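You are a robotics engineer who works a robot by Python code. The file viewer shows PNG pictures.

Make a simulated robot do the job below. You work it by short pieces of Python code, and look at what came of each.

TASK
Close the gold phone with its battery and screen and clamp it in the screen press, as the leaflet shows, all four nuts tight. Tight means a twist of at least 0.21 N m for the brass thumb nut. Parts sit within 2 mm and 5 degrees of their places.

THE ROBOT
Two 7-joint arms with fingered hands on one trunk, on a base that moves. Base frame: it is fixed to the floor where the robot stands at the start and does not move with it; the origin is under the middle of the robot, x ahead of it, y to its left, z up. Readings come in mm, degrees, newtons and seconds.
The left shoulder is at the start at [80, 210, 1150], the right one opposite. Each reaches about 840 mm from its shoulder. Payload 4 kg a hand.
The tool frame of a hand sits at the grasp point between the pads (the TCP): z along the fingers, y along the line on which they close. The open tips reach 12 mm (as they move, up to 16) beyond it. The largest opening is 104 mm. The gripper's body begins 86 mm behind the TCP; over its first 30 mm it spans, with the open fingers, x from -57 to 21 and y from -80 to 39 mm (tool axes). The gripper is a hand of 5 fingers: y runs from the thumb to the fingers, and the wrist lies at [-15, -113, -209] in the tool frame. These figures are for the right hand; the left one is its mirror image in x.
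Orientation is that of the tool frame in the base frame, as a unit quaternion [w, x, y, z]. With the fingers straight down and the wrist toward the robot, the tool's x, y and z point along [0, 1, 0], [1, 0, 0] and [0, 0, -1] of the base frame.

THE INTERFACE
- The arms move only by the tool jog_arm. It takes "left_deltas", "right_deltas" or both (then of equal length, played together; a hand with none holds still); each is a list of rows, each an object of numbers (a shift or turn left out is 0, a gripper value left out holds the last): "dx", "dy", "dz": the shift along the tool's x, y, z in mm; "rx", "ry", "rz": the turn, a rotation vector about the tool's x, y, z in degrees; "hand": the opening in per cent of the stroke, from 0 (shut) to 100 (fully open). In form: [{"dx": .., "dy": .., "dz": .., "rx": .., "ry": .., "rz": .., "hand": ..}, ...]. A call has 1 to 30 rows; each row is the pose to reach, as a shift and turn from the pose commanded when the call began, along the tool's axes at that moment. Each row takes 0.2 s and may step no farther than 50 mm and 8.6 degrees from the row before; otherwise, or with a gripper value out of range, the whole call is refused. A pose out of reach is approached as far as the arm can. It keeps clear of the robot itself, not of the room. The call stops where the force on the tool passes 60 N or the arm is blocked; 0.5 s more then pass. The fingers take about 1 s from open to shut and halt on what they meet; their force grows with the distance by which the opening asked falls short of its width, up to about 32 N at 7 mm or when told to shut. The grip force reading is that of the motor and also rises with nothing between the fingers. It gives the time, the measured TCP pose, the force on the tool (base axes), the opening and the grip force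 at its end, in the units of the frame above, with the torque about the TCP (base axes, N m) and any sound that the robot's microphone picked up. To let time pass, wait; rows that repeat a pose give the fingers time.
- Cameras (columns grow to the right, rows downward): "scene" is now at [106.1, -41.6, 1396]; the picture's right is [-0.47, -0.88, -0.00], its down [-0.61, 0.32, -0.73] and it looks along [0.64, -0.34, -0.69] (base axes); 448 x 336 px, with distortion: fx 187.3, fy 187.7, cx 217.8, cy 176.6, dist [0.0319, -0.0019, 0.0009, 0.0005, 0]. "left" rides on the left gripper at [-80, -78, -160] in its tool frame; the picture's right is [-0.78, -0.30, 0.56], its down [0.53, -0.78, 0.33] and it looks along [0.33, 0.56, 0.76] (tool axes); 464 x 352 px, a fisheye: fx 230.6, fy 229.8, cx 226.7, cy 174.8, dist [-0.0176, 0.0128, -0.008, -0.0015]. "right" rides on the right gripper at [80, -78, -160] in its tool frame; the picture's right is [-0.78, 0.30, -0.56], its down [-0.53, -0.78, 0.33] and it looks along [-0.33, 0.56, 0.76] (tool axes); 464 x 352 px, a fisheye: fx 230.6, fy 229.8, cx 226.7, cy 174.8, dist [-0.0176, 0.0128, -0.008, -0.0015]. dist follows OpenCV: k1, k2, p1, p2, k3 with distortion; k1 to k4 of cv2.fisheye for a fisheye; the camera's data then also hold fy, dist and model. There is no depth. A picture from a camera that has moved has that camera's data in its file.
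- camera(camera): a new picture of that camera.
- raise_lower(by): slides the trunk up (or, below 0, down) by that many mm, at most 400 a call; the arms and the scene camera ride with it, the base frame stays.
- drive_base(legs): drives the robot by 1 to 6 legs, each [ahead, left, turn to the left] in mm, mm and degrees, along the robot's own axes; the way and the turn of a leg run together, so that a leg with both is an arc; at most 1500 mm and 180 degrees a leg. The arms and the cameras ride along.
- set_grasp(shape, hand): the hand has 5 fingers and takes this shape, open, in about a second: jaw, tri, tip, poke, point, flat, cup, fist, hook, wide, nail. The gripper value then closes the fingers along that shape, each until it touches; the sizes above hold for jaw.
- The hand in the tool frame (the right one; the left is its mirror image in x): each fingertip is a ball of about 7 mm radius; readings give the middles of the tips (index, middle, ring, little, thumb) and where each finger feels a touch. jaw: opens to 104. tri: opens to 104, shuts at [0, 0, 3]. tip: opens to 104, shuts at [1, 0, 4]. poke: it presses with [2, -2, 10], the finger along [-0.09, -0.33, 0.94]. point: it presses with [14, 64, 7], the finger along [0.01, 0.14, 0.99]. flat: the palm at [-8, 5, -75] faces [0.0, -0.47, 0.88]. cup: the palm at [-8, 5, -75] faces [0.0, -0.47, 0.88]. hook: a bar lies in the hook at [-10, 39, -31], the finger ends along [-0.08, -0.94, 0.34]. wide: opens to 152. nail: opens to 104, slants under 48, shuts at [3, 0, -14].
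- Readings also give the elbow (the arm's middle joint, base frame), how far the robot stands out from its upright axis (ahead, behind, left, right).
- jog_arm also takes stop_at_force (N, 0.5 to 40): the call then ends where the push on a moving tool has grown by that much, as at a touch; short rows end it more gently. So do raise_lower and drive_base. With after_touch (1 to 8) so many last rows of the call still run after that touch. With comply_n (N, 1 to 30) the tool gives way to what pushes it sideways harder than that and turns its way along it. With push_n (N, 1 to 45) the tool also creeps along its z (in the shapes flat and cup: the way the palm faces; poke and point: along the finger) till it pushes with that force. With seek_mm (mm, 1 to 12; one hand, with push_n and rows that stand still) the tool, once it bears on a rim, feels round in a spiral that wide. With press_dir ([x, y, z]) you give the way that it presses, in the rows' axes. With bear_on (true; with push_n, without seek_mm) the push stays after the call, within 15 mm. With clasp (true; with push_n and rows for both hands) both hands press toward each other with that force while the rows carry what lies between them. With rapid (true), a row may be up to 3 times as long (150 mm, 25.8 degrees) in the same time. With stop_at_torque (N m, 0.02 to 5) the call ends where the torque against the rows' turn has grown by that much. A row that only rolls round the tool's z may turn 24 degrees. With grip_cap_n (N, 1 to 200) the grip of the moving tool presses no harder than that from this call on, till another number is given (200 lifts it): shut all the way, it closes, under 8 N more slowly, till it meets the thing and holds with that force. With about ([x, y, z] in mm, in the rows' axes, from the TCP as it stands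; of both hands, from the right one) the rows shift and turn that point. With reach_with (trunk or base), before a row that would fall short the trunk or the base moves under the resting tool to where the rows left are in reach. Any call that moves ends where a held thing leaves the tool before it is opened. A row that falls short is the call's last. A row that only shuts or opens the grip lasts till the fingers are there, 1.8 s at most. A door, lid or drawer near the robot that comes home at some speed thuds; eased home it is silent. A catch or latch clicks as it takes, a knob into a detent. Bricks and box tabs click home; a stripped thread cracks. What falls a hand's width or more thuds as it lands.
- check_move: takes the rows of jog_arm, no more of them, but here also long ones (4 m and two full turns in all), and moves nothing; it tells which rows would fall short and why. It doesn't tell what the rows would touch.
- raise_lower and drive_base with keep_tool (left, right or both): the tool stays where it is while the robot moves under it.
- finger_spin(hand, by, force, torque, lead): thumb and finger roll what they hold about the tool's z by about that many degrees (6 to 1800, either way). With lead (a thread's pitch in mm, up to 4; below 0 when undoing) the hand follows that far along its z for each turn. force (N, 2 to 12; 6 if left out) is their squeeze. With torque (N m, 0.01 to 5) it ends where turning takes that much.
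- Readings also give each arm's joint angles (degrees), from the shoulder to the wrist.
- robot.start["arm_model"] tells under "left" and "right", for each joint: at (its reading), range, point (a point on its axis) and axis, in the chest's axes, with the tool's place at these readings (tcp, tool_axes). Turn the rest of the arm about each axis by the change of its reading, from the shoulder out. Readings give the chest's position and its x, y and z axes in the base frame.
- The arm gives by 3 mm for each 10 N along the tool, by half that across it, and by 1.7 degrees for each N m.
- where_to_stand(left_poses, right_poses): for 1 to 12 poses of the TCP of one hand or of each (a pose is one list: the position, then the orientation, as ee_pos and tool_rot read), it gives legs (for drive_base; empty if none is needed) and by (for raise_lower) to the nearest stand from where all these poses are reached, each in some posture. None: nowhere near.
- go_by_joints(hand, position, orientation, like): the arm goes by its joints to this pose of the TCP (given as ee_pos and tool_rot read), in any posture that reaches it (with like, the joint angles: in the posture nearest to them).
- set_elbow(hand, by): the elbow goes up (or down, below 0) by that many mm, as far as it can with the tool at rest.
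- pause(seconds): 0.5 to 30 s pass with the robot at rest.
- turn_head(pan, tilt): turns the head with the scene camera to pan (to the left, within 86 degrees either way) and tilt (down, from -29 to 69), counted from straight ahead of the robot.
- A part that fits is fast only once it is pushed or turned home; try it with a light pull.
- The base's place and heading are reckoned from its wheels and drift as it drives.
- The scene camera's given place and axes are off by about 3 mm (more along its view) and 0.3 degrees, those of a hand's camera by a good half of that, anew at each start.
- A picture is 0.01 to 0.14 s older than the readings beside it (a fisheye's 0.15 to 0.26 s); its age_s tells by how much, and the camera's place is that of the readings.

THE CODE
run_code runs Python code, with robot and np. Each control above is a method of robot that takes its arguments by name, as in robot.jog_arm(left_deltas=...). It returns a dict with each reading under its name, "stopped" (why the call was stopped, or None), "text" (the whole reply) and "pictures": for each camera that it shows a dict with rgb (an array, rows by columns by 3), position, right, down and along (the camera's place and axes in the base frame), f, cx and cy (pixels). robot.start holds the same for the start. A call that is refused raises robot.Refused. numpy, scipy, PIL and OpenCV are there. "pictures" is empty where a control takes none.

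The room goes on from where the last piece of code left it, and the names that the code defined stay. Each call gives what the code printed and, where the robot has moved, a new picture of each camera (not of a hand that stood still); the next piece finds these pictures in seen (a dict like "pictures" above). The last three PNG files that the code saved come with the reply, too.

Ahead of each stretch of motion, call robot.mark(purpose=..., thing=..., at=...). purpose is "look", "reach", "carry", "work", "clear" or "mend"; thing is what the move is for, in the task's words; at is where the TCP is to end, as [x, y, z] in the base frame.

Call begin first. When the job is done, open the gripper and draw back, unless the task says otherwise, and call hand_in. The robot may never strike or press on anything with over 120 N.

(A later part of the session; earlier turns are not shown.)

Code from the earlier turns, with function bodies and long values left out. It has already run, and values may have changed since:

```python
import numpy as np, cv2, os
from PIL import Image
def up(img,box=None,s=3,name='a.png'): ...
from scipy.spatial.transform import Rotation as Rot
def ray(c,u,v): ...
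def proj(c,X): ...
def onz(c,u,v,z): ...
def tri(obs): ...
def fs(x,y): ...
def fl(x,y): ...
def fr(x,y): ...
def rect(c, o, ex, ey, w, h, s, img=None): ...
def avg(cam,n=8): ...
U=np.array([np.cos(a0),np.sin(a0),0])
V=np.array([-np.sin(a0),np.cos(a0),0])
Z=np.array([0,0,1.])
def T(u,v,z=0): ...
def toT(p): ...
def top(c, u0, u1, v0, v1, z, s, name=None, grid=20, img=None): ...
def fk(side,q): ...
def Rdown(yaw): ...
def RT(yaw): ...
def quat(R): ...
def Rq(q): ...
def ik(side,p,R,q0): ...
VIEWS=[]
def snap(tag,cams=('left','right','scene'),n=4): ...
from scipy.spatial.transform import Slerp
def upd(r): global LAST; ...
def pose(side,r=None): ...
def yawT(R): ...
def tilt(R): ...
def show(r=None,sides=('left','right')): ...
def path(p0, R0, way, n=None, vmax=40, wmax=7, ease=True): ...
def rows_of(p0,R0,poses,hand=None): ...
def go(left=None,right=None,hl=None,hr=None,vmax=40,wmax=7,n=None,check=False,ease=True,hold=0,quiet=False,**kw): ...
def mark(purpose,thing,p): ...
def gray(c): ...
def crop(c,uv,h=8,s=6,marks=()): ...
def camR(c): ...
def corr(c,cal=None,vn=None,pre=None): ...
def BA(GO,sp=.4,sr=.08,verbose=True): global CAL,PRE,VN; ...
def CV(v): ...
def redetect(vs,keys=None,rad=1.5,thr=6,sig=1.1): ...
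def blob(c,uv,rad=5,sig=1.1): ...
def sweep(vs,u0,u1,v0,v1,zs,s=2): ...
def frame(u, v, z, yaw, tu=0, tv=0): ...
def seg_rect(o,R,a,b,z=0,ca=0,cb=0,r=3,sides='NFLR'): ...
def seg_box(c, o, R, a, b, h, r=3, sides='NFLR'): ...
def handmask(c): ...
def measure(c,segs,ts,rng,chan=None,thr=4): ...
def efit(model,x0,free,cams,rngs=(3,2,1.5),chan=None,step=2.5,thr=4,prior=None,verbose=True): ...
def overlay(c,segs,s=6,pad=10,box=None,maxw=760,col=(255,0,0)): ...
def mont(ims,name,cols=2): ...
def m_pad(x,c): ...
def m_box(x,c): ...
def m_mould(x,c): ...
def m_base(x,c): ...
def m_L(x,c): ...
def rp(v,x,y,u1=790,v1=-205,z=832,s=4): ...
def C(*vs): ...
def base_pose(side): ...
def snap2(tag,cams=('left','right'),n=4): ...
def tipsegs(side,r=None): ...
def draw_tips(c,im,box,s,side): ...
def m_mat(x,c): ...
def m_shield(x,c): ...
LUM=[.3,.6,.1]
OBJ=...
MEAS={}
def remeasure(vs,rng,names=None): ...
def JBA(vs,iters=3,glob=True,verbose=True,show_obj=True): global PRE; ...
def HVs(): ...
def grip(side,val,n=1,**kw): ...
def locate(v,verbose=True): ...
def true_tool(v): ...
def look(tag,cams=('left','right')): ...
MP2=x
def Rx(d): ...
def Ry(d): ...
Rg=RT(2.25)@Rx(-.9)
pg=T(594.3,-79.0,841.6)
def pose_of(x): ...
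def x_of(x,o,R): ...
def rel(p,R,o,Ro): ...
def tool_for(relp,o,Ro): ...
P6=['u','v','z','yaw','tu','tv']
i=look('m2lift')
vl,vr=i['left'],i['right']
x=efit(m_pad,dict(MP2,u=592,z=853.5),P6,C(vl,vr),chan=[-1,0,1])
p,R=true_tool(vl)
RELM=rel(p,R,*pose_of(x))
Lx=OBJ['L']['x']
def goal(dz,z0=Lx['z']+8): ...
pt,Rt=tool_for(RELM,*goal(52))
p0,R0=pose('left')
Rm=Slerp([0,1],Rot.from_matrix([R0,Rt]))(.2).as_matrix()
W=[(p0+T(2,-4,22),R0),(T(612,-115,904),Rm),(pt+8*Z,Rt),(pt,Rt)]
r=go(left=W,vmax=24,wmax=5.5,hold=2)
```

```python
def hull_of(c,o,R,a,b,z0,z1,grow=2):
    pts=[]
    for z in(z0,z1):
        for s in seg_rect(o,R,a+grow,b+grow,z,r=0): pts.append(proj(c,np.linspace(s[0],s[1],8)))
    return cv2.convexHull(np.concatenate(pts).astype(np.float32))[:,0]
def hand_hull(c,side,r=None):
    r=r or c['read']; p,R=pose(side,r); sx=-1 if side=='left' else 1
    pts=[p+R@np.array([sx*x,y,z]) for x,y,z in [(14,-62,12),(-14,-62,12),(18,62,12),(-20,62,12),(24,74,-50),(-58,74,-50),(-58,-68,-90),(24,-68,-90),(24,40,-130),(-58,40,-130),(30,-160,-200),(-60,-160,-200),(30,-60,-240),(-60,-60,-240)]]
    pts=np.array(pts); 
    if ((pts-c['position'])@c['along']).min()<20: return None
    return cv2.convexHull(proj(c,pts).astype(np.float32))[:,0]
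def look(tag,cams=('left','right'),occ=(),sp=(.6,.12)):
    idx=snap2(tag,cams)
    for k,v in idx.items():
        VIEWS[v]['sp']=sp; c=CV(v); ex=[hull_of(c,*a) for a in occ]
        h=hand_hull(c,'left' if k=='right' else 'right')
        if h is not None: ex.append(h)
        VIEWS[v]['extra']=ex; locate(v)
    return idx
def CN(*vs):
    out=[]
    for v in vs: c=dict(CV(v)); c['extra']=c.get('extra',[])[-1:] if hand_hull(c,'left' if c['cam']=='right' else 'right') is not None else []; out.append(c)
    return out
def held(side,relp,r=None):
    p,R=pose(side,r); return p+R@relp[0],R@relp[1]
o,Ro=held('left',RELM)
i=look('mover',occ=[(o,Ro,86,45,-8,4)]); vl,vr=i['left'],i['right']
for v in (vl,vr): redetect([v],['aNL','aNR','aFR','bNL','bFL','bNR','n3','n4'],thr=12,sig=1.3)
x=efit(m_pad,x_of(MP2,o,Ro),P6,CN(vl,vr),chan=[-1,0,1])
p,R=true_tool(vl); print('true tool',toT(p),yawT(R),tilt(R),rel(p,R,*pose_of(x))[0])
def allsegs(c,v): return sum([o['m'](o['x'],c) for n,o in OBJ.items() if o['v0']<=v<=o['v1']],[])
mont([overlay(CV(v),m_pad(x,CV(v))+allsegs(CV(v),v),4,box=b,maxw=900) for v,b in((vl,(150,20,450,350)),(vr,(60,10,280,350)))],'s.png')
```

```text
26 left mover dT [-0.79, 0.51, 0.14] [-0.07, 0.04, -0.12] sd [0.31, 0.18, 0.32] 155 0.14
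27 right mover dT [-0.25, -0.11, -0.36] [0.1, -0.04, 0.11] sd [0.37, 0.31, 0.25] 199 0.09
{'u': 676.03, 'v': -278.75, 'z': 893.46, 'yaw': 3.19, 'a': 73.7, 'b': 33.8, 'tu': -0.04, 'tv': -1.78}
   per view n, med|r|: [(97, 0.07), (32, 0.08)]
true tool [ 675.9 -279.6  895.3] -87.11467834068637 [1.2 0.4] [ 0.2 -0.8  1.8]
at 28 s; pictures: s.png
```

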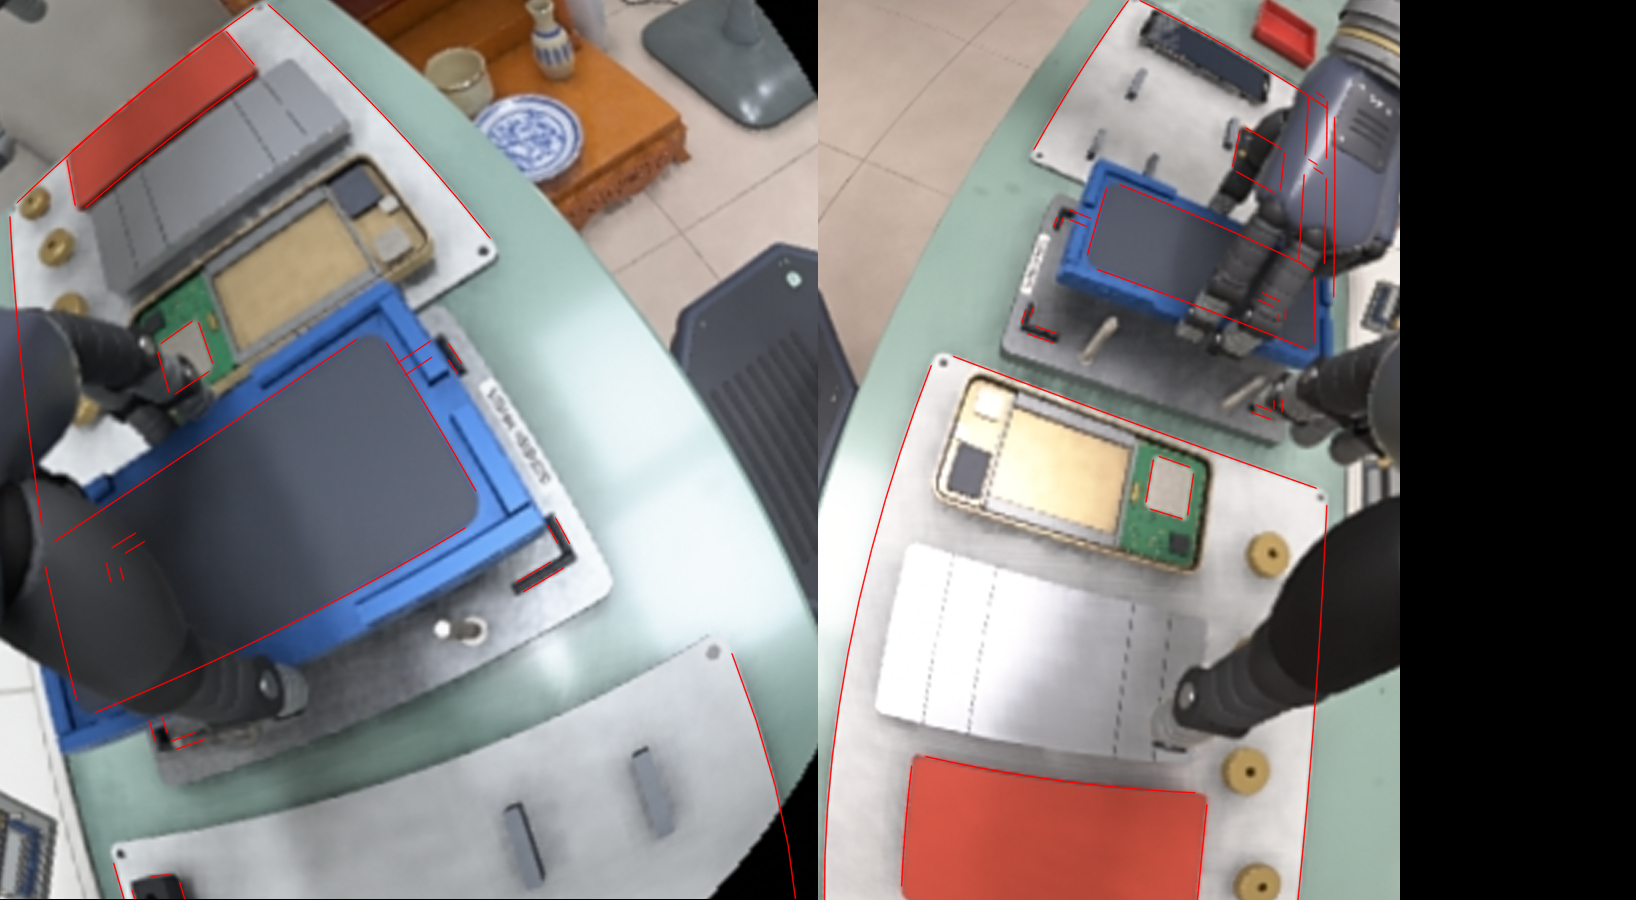

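```python
OBJ['mpad']['v1']=18
for v in (21,25): VIEWS[v]['extra']=[hand_hull(CV(v),'left')]
remeasure(HVs(),1.3); JBA(HVs(),3,verbose=9,show_obj=['L','bat'])
x=efit(m_pad,x,P6,CN(vl,vr),chan=[-1,0,1])
p,R=true_tool(vl); RELM=rel(p,R,*pose_of(x)); print(RELM[0])
def corr_target(side,v,pt,Rt):
    # express a target for the true tool as one for the read tool
    p,R=true_tool(v); pr,Rr=VIEWS[v]['tool']
    return pt+(pr-p),Rt@R.T@Rr
pt,Rt=corr_target('left',vl,*tool_for(RELM,*goal(12))); print(toT(pt),yawT(Rt),tilt(Rt))
r=go(left=[(pt,Rt)],vmax=14,hold=2); print(r.get('left_touch'))
o,Ro=held('left',RELM)
i=look('mlow',occ=[(o,Ro,86,45,-8,4)]); vl,vr=i['left'],i['right']
x=efit(m_pad,x_of(MP2,o,Ro),P6,CN(vl,vr),chan=[-1,0,1])
p,R=true_tool(vl); print('true tool',toT(p),yawT(R),tilt(R),rel(p,R,*pose_of(x))[0])
mont([overlay(CV(v),m_pad(x,CV(v))+allsegs(CV(v),v),6,box=b,maxw=900) for v,b in((vl,(180,100,400,320)),(vr,(110,50,270,190)))],'s.png')
```

```text
left [1.59, -0.83, 1.17, -0.19, 0.13, 0.09] [0.65, 0.51, 0.76, 0.07, 0.06, 0.09]
right [2.37, 1.13, -1.24, -0.03, 0.24, -0.0] [0.79, 0.61, 0.88, 0.07, 0.06, 0.09]
19 left mgrip dT [0.29, 0.11, -0.41] [0.04, 0.01, -0.06] sd [0.2, 0.21, 0.24] 236 0.07
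20 left mslip dT [0.38, -1.38, -0.69] [0.16, 0.34, -0.16] sd [0.31, 0.34, 0.4] 218 0.09
21 right mslip dT [0.57, -1.69, -0.84] [-0.02, -0.05, -0.02] sd [0.52, 0.38, 0.37] 264 0.1
22 left m2 dT [-0.1, 0.33, 0.81] [-0.02, -0.13, 0.07] sd [0.22, 0.22, 0.26] 165 0.08
23 left m2grip dT [-0.23, -0.43, 0.25] [-0.05, 0.01, 0.01] sd [0.22, 0.22, 0.26] 159 0.07
24 left m2lift dT [-0.46, -0.11, -0.11] [0.01, 0.04, -0.03] sd [0.23, 0.22, 0.26] 173 0.09
25 right m2lift dT [0.18, 0.07, 0.05] [-0.01, -0.05, -0.01] sd [0.28, 0.26, 0.25] 268 0.09
26 left mover dT [-0.07, 0.02, -0.27] [-0.05, -0.0, -0.06] sd [0.5, 0.5, 0.34] 155 0.12
27 right mover dT [-0.32, -0.09, -0.29] [0.09, -0.01, 0.1] sd [0.4, 0.36, 0.31] 199 0.09
L {'u': 676.91, 'v': -280.16, 'z': 833.47, 'yaw': 2.36, 'a': 87.23, 'b': 46.06, 't': 3.4, 'h': 4.93}
bat {'u': 732.58, 'v': -56.26, 'z': 828.06, 'yaw': 89.93, 'a': 33.89, 'b': 24.82, 'h': 3.73}
{'u': 676.31, 'v': -279.19, 'z': 893.17, 'yaw': 3.17, 'a': 73.7, 'b': 33.8, 'tu': -0.03, 'tv': -1.81}
   per view n, med|r|: [(97, 0.08), (32, 0.17)]
[-0.4 -0.7  1.7]
[ 677.5 -280.7  855.6] -87.81465794865879 [-0.6  0.4]
t 29.5 stopped None {}
  left T [ 677.2 -281.   855.5] yaw -87.46 tilt [-0.54, 0.75] F [-0.1 -0.1 -2.8] M [-0.02, 0.0, -0.01] gap 84.9 grip 13.8 q [-12.2, 35.8, -3.9, 66.0, 36.7, -89.2, -68.3]
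[[-9.7, 43.6, 3.1], [8.9, 44.2, 4.7], None, None, [0.1, -45.9, 1.5]]
28 left mlow dT [1.15, -1.38, -0.96] [0.02, -0.13, -0.05] sd [0.29, 0.16, 0.37] 158 0.15
29 right mlow dT [-0.17, -0.29, -0.44] [0.12, -0.02, 0.09] sd [0.37, 0.3, 0.25] 194 0.09
{'u': 678.23, 'v': -281.31, 'z': 853.82, 'yaw': 1.96, 'a': 73.7, 'b': 33.8, 'tu': -0.01, 'tv': -0.45}
   per view n, med|r|: [(96, 0.07), (30, 0.2)]
true tool [ 678.6 -282.3  854.7] -87.50774754339645 [-0.4  0.8] [-0.3 -1.   0.9]
at 30 s; pictures: scene, left, s.png
```

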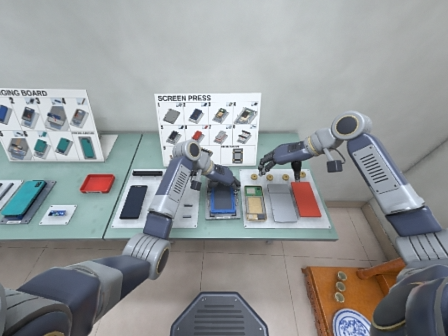

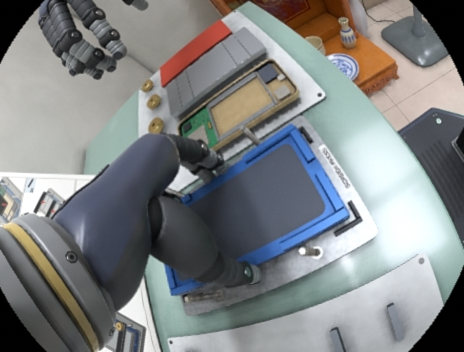

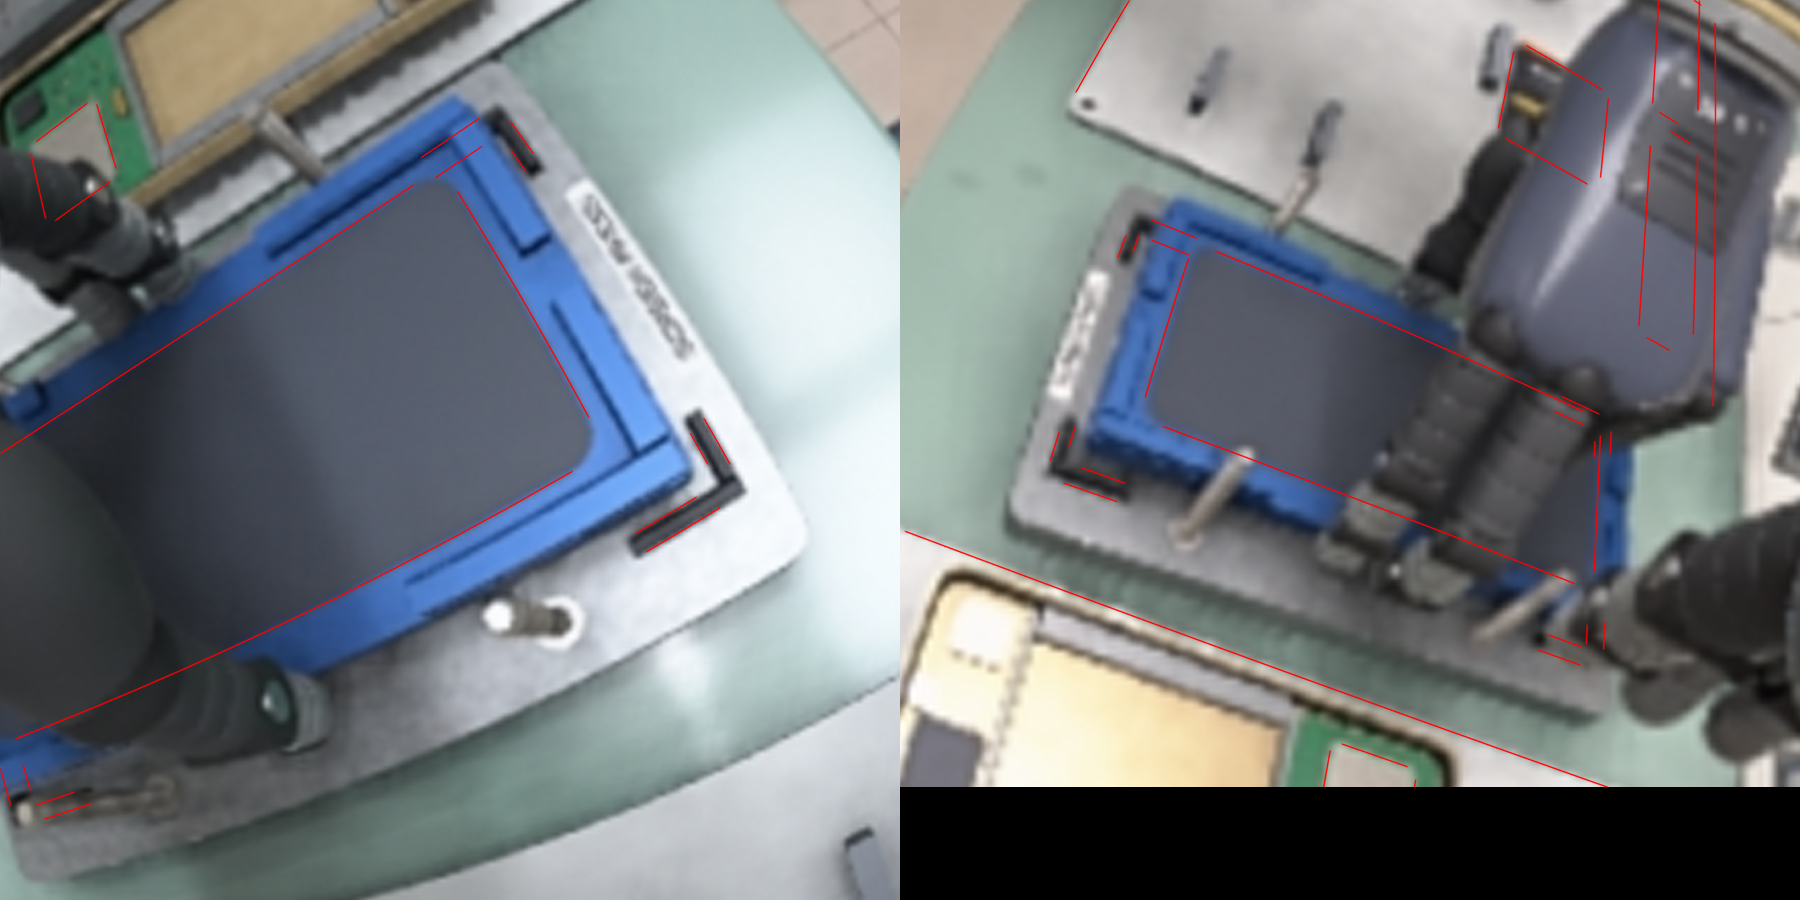

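```python
Lx=OBJ['L']['x']
for v in (vl,vr):
    print('cam',v)
    efit(m_L,Lx,['u','v'],[CV(v)],rngs=(1.5,1),chan=LUM,step=1.5)
    efit(m_pad,x,['u','v','yaw'],CN(v),chan=[-1,0,1])
Image.fromarray(redetect([vl,vr],['aNL','aNR','aFR','bNL','bFL','bNR','n3','n4'],thr=12,sig=1.3)).resize((1280,320)).save('l.png')
for v in (vl,vr):
    for n in OBJ:
        if (v,n) in MEAS:
            m,cp=MEAS[(v,n)]; o=OBJ[n]; sg=np.array([s[:2] for s in o['m'](o['x'],cp)]); i=m[:,0].astype(int)
            r_=((proj(CV(v),sg[i,0]+m[:,1:2]*(sg[i,1]-sg[i,0]))-m[:,2:4])*m[:,4:6]).sum(1)
            print(v,n,[(int(k),int((i==k).sum()),round(float(np.median(r_[i==k])),2)) for k in np.unique(i)])
```

```text
cam 28
{'u': 676.61, 'v': -280.0, 'z': 833.47, 'yaw': 2.36, 'a': 87.23, 'b': 46.06, 't': 3.4, 'h': 4.93}
   per view n, med|r|: [(46, 0.15)]
{'u': 678.2, 'v': -281.31, 'z': 853.82, 'yaw': 1.95, 'a': 73.7, 'b': 33.8, 'tu': -0.01, 'tv': -0.45}
   per view n, med|r|: [(96, 0.07)]
cam 29
{'u': 676.99, 'v': -279.69, 'z': 833.47, 'yaw': 2.36, 'a': 87.23, 'b': 46.06, 't': 3.4, 'h': 4.93}
   per view n, med|r|: [(12, 0.1)]
{'u': 678.68, 'v': -281.61, 'z': 853.82, 'yaw': 1.84, 'a': 73.7, 'b': 33.8, 'tu': -0.01, 'tv': -0.45}
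   per view n, med|r|: [(29, 0.09)]
28 matB [(0, 28, -0.03), (1, 16, 0.09), (2, 26, -0.74)]
28 L [(3, 4, -0.33), (4, 8, 0.04), (5, 10, -0.4), (7, 6, 0.35), (12, 1, -0.67), (13, 2, -0.36)]
28 pad [(0, 3, -0.11), (1, 4, 0.15), (2, 20, -0.02), (3, 18, 0.12)]
28 shield [(0, 6, -0.3), (3, 6, -0.03)]
29 matA [(0, 16, -0.03), (2, 12, -0.51)]
29 matB [(0, 35, 0.03), (1, 17, -0.02), (2, 36, 0.05)]
29 L [(0, 4, 0.96), (1, 5, -0.26), (3, 2, 0.0), (7, 2, -0.13)]
29 pad [(0, 11, -0.06), (1, 8, -0.02), (2, 25, -0.04)]
29 shield [(0, 6, 0.12), (1, 6, -0.03), (2, 4, 0.06), (3, 5, 0.04)]
at 30 s; pictures: l.png
```

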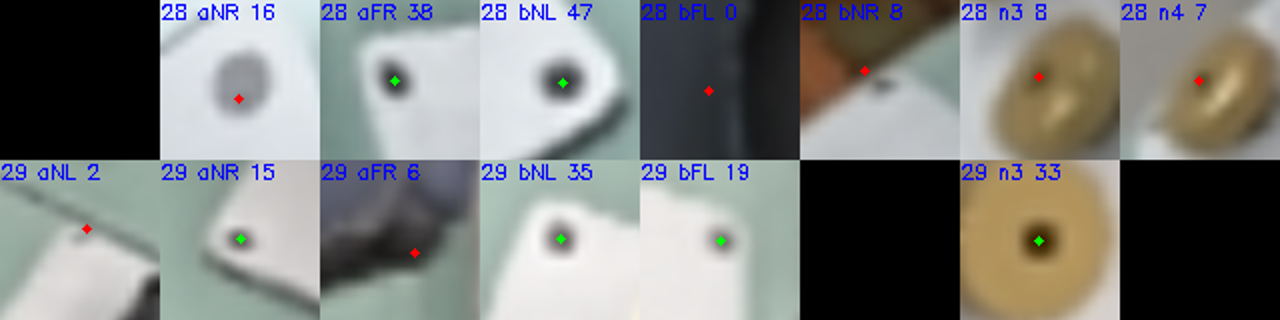

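```python
def nudge(side,du=0,dv=0,dz=0,dyaw=0,tu=0,tv=0,about=None,base=None):
    p,R=base or pose(side)
    dR=Rot.from_rotvec(np.radians(tu*U+tv*V+dyaw*Z)).as_matrix()
    a=p if about is None else about
    return (a+dR@(p-a)+T(du,dv,dz),dR@R)
W=[nudge('left',-1.6,1.5,-3,.45,tv=.4),nudge('left',-1.6,1.5,-15,.45,tv=.4)]
r=go(left=W,vmax=2.5,stop_at_force=3.5); print(r.get('left_touch'),r['left_fingertips'])
o,Ro=held('left',RELM)
i=look('mdown',occ=[(o,Ro,86,45,-8,4)]); vl,vr=i['left'],i['right']
x=efit(m_pad,x_of(MP2,o,Ro),P6,CN(vl,vr),chan=[-1,0,1])
mont([overlay(CV(v),m_pad(x,CV(v))+allsegs(CV(v),v),6,box=b,maxw=900) for v,b in((vl,(180,100,400,320)),(vr,(110,50,270,190)))],'s.png')
```

```text
t 31.5 stopped stopped in row 7 (left hand): the force on the tool changed by as much as was asked; the commanded pose now lies on the row's line, as far along as the tool got {}
  left T [ 676.3 -280.   846.7] yaw -87.69 tilt [-1.21, 0.56] F [ 0.5  0.3 -2.8] M [-0.03, -0.01, -0.01] gap 84.8 grip 14.4 q [-11.9, 35.4, -3.9, 65.1, 36.9, -88.8, -69.0]
[[-8.6, 44.0, 3.9], [8.6, 44.7, 5.3], None, None, [-1.2, -45.9, 1.7]] [[-9.0, 47.9, 3.4], [9.5, 49.6, 4.2], [24.7, -4.7, -65.5], [36.5, -5.5, -69.5], [0.3, -52.2, 3.5]]
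30 left mdown dT [0.19, -0.27, -0.63] [0.15, -0.0, -0.18] sd [0.25, 0.16, 0.36] 142 0.1
31 right mdown dT [-0.08, -0.41, -0.6] [0.13, -0.03, 0.08] sd [0.37, 0.3, 0.25] 191 0.1
{'u': 676.1, 'v': -279.0, 'z': 845.83, 'yaw': 2.34, 'a': 73.7, 'b': 33.8, 'tu': 0.33, 'tv': -0.36}
   per view n, med|r|: [(98, 0.04), (30, 0.17)]
at 31 s; pictures: scene, left, s.png
```

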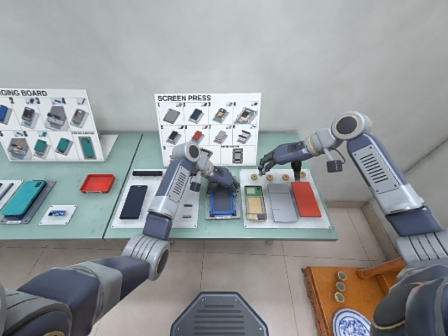

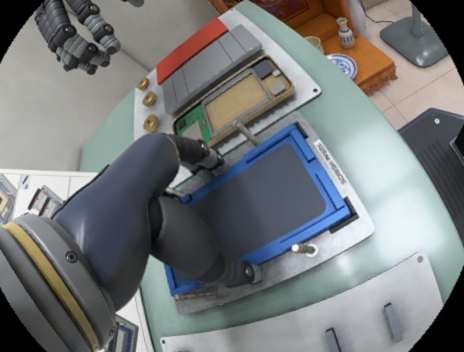

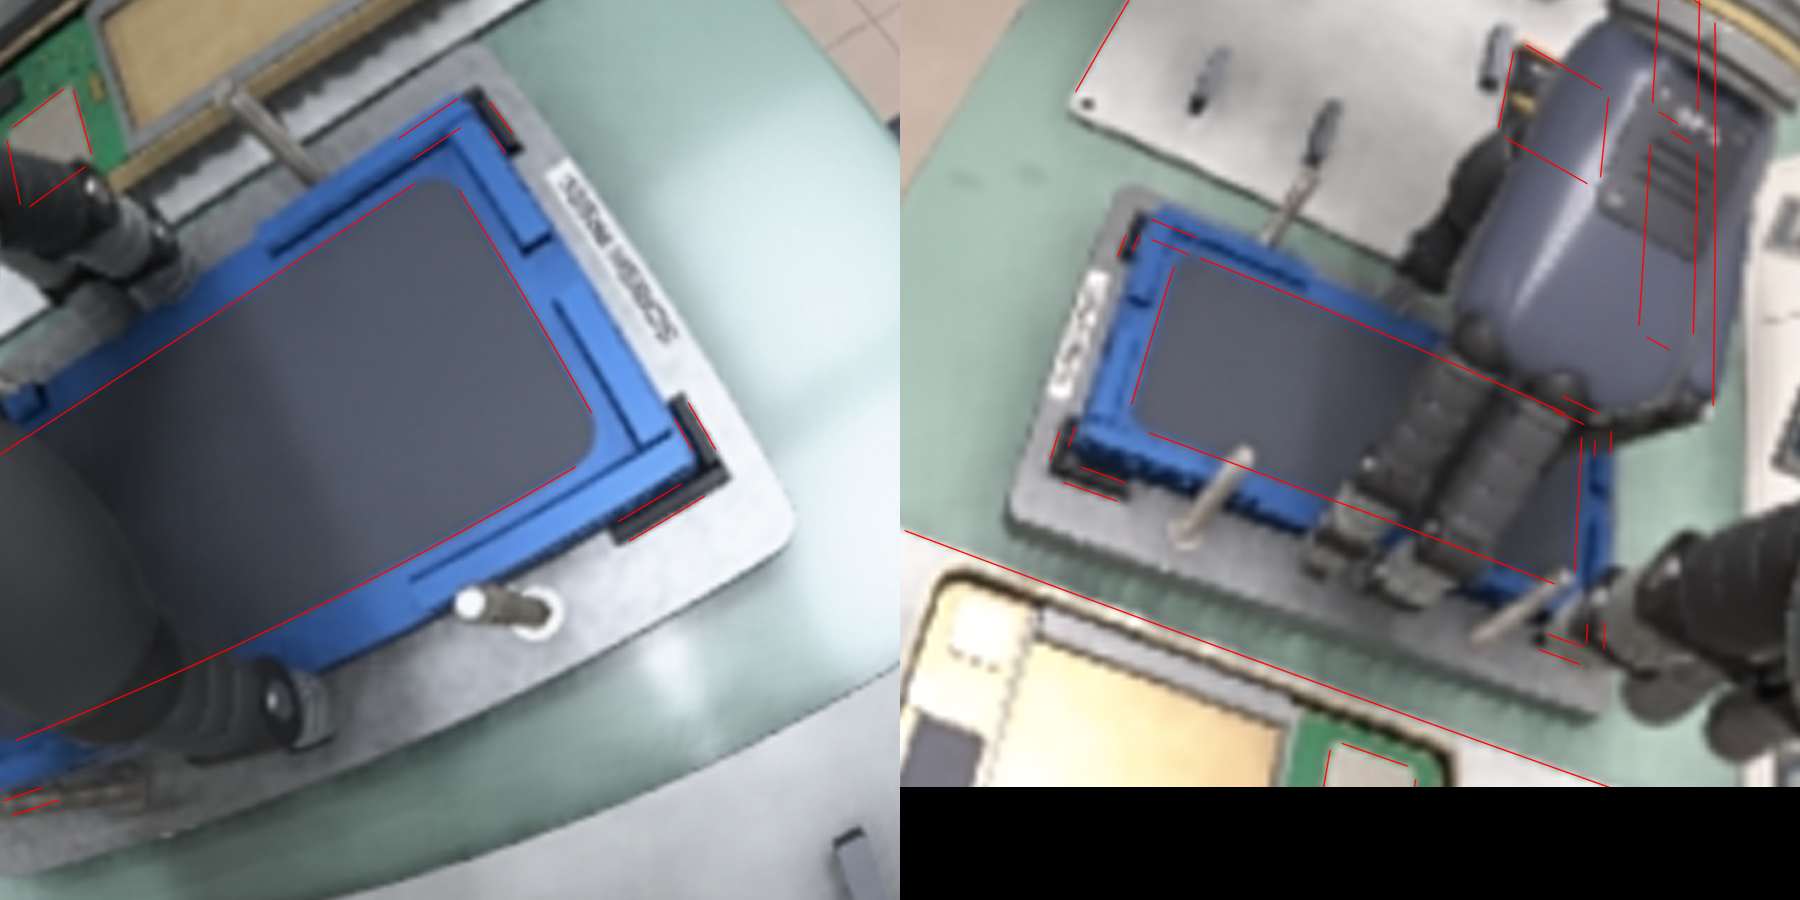

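```python
W=[nudge('left',.7,-1.0,0),nudge('left',.7,-1.0,-6)]
r=go(left=W,vmax=1.2,stop_at_force=5); print(r.get('left_touch'),r['left_fingertips'])
o,Ro=held('left',RELM)
i=look('mdown2',occ=[(o,Ro,86,45,-8,4)]); vl,vr=i['left'],i['right']
x=efit(m_pad,x_of(MP2,o,Ro),P6,CN(vl,vr),chan=[-1,0,1])
mont([overlay(CV(v),[(T(0,0,0),T(0,0,1))],8,box=b,maxw=900) for v,b in((vl,(220,190,350,310)),(vr,(120,70,250,170)))],'s.png')
```

```text
t 33.2 stopped stopped in row 6 (left hand): the force on the tool changed by as much as was asked; the commanded pose now lies on the row's line, as far along as the tool got {}
  left T [ 678.  -280.5  846.2] yaw -87.46 tilt [-1.06, 0.23] F [ 0.6 -0.1 -2.1] M [-0.06, -0.01, 0.01] gap 84.4 grip 13.1 q [-11.9, 35.4, -3.7, 64.8, 37.2, -88.4, -69.2]
[[-8.2, 44.4, 2.2], [8.7, 44.5, 5.5], None, None, [-0.7, -45.7, 1.6]] [[-9.0, 47.9, 3.4], [9.5, 49.6, 4.2], [24.7, -4.7, -65.5], [36.5, -5.5, -69.5], [0.3, -52.2, 3.5]]
32 left mdown2 dT [0.75, -0.45, -0.56] [0.01, -0.05, -0.06] sd [0.24, 0.16, 0.36] 142 0.1
33 right mdown2 dT [-0.01, -0.31, -0.7] [0.14, -0.03, 0.09] sd [0.37, 0.3, 0.25] 193 0.09
{'u': 676.95, 'v': -280.09, 'z': 845.49, 'yaw': 2.29, 'a': 73.7, 'b': 33.8, 'tu': -0.31, 'tv': 0.36}
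   per view n, med|r|: [(97, 0.07), (29, 0.16)]
at 33 s; pictures: scene, s.png
```

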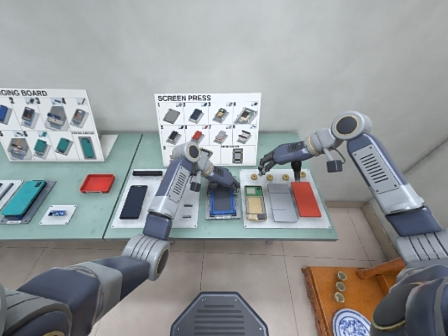

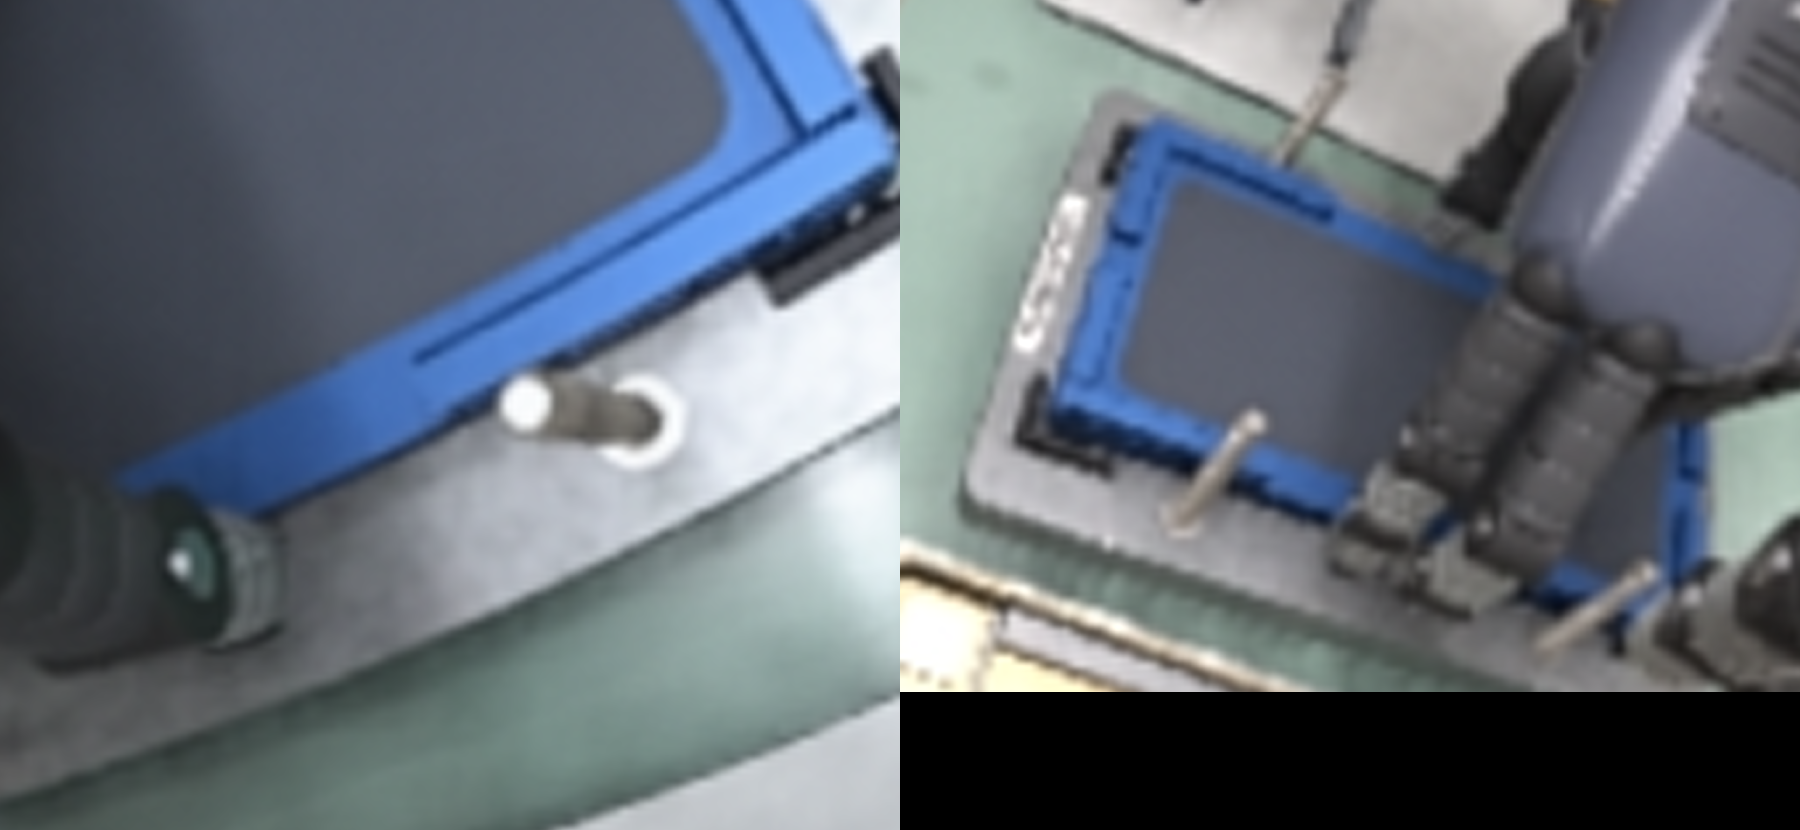

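```python
mark('clear','blue mould',T(677,-280,905))
r=upd(robot.jog_arm(left_deltas=[{'hand':80},{'hand':85},{'hand':90},{'hand':96}])); show(r,('left',))
r=go(left=[nudge('left',0,0,58)],vmax=22,hold=1)
i=look('mset',occ=[(*goal(0),86,45,-8,4)]); vl,vr=i['left'],i['right']
x=efit(m_pad,x_of(MP2,*goal(0)),P6,CN(vl,vr),chan=[-1,0,1])
mont([overlay(CV(v),m_pad(x,CV(v)),6,box=b,maxw=900) for v,b in((vl,(180,120,400,320)),(vr,(110,50,270,190)))],'s.png')
```

```text
t 35.3 stopped None {}
  left T [ 675.4 -281.3  846.5] yaw -87.46 tilt [-1.07, 0.35] F [ 0.6 -1.  -0.1] M [-0.02, 0.01, -0.04] gap 101.6 grip 0.1 q [-12.0, 35.5, -3.8, 64.7, 37.1, -88.4, -69.2]
t 36.9 stopped None {}
  left T [ 676.5 -280.2  904.4] yaw -87.46 tilt [-1.09, 0.46] F [ 0.1 -0.3 -0.1] M [0.05, -0.02, 0.03] gap 100.7 grip 0.1 q [-11.9, 39.1, -3.8, 70.7, 37.5, -96.1, -63.5]
34 left mset dT [0.53, -0.36, -0.55] [-0.04, -0.05, -0.02] sd [0.33, 0.23, 0.33] 142 0.08
35 right mset dT [-0.34, -0.23, -0.37] [0.11, -0.02, 0.09] sd [0.37, 0.31, 0.25] 189 0.09
{'u': 676.81, 'v': -280.2, 'z': 842.22, 'yaw': 2.17, 'a': 73.7, 'b': 33.8, 'tu': -0.33, 'tv': -0.22}
   per view n, med|r|: [(86, 0.07), (53, 0.1)]
at 37 s; pictures: scene, left, s.png
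```

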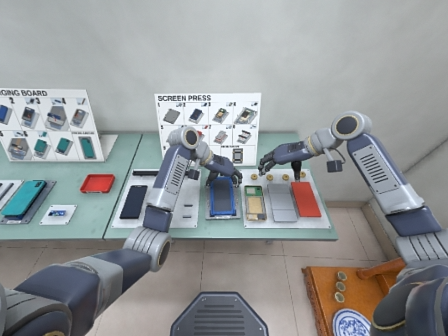

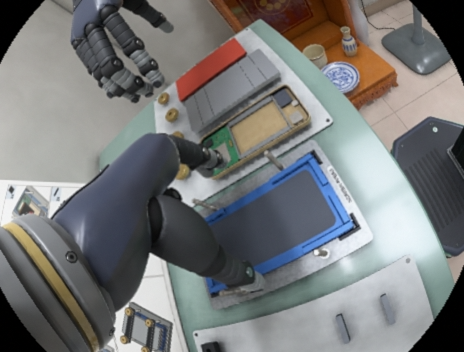

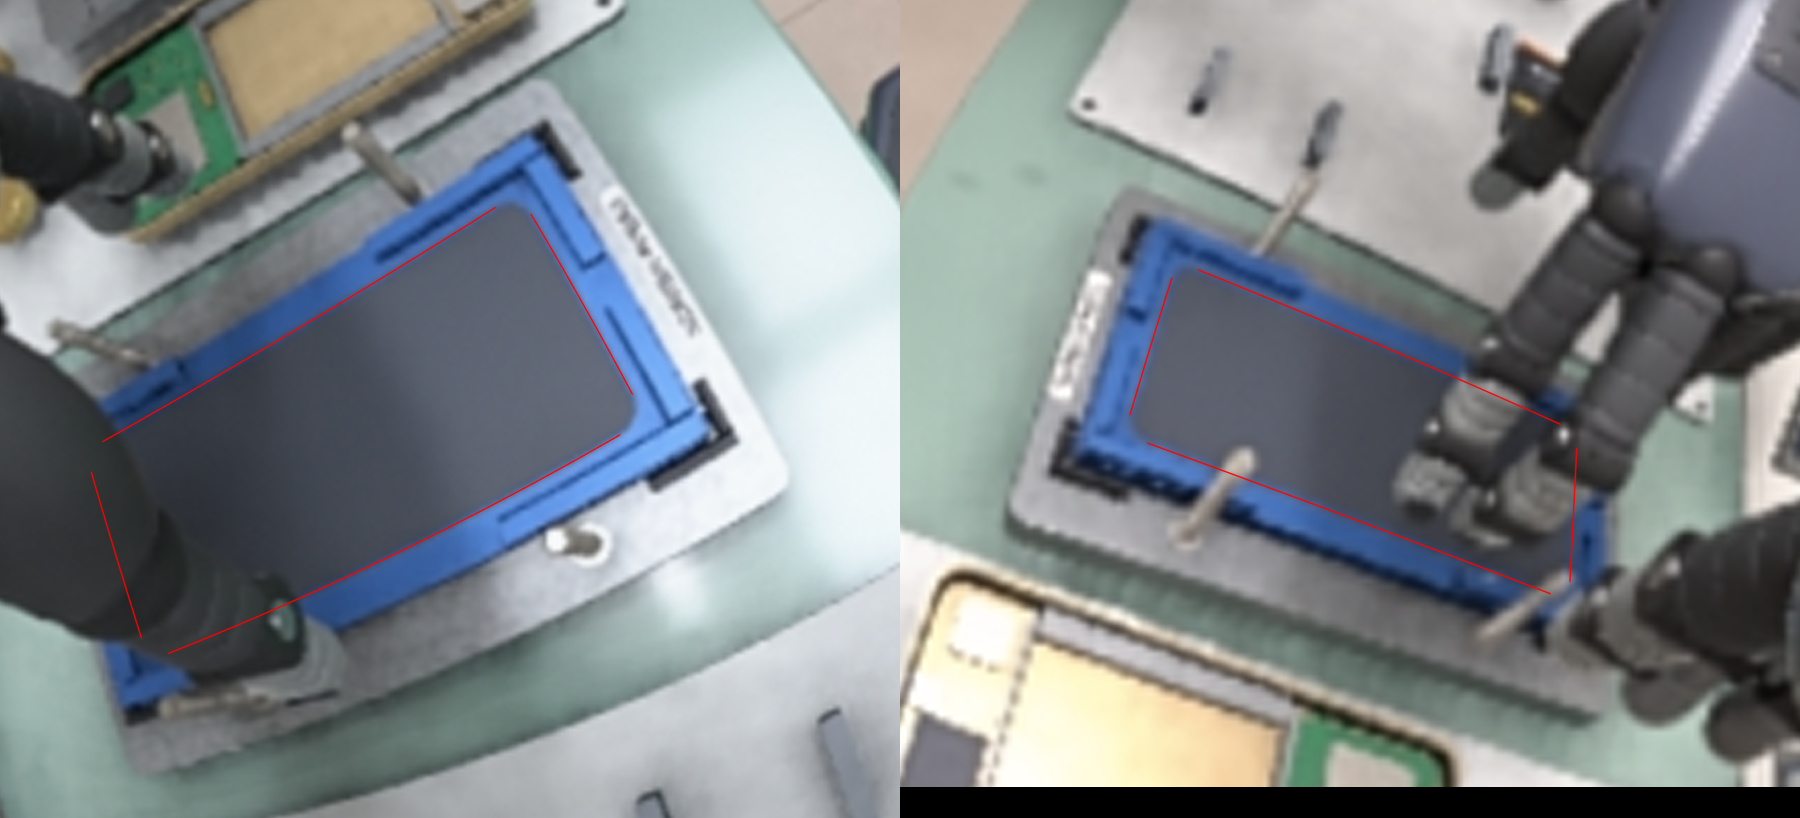

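```python
OBJ['mpad2']=dict(m=m_pad,x=dict(x,tu=0,tv=0),f=['u','v','z','yaw'],ch=[-1,0,1],v0=34,v1=10**6)
OBJ['L']['v1']=33
mark('reach','gold phone',T(645.6,-406.4,843))
upd(robot.set_grasp(shape='tri',hand='right'))
WL=[(T(672,-250,925),RT(-78)),(T(665,-105,935),RT(-12))]
WR=[(T(646,-408,905),RT(89.6)),(T(645.6,-406.4,880),RT(89.6))]
print(go(left=WL,right=WR,check=True)[:60])
r=go(left=WL,right=WR,hr=82,hold=2); print(r['right_fingertips'])
i=look('phover'); vl,vr=i['left'],i['right']
up(VIEWS[vr]['rgb'],(70,40,330,340),4.5,'r.png'); up(VIEWS[vl]['rgb'],(190,40,450,320),4.5,'l.png')
```

```text
every row is in reach
left fingertips at the last pose, as n
t 40.9 stopped None {}
  left T [ 664.4 -105.3  935.6] yaw -11.95 tilt [-0.0, -0.16] F [ 0.   0.3 -0.3] M [-0.02, -0.02, 0.06] gap 100.7 grip 0.0 q [-6.3, 18.2, 5.5, 108.7, 5.3, -90.3, -9.7]
  right T [ 645.9 -405.2  880.2] yaw 90.01 tilt [-0.23, -0.02] F [-0.   0.2  0.4] M [0.0, 0.0, -0.01] gap 86.2 grip 0.1 q [46.3, 49.7, -71.9, 79.6, 80.5, -81.3, -66.3]
[[8.5, 50.2, 3.5], [-8.8, 50.2, 4.2], [-24.7, -6.5, -55.0], [-35.4, -8.1, -62.4], [0.6, -50.7, 3.0]]
36 left phover dT [0.59, -0.07, -0.8] [-0.06, 0.08, -0.05] sd [0.32, 0.24, 0.21] 235 0.1
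37 right phover dT [-0.63, -0.12, 0.22] [-0.04, 0.05, -0.12] sd [0.27, 0.23, 0.31] 176 0.1
at 41 s; pictures: scene, right, left, r.png, l.png
```

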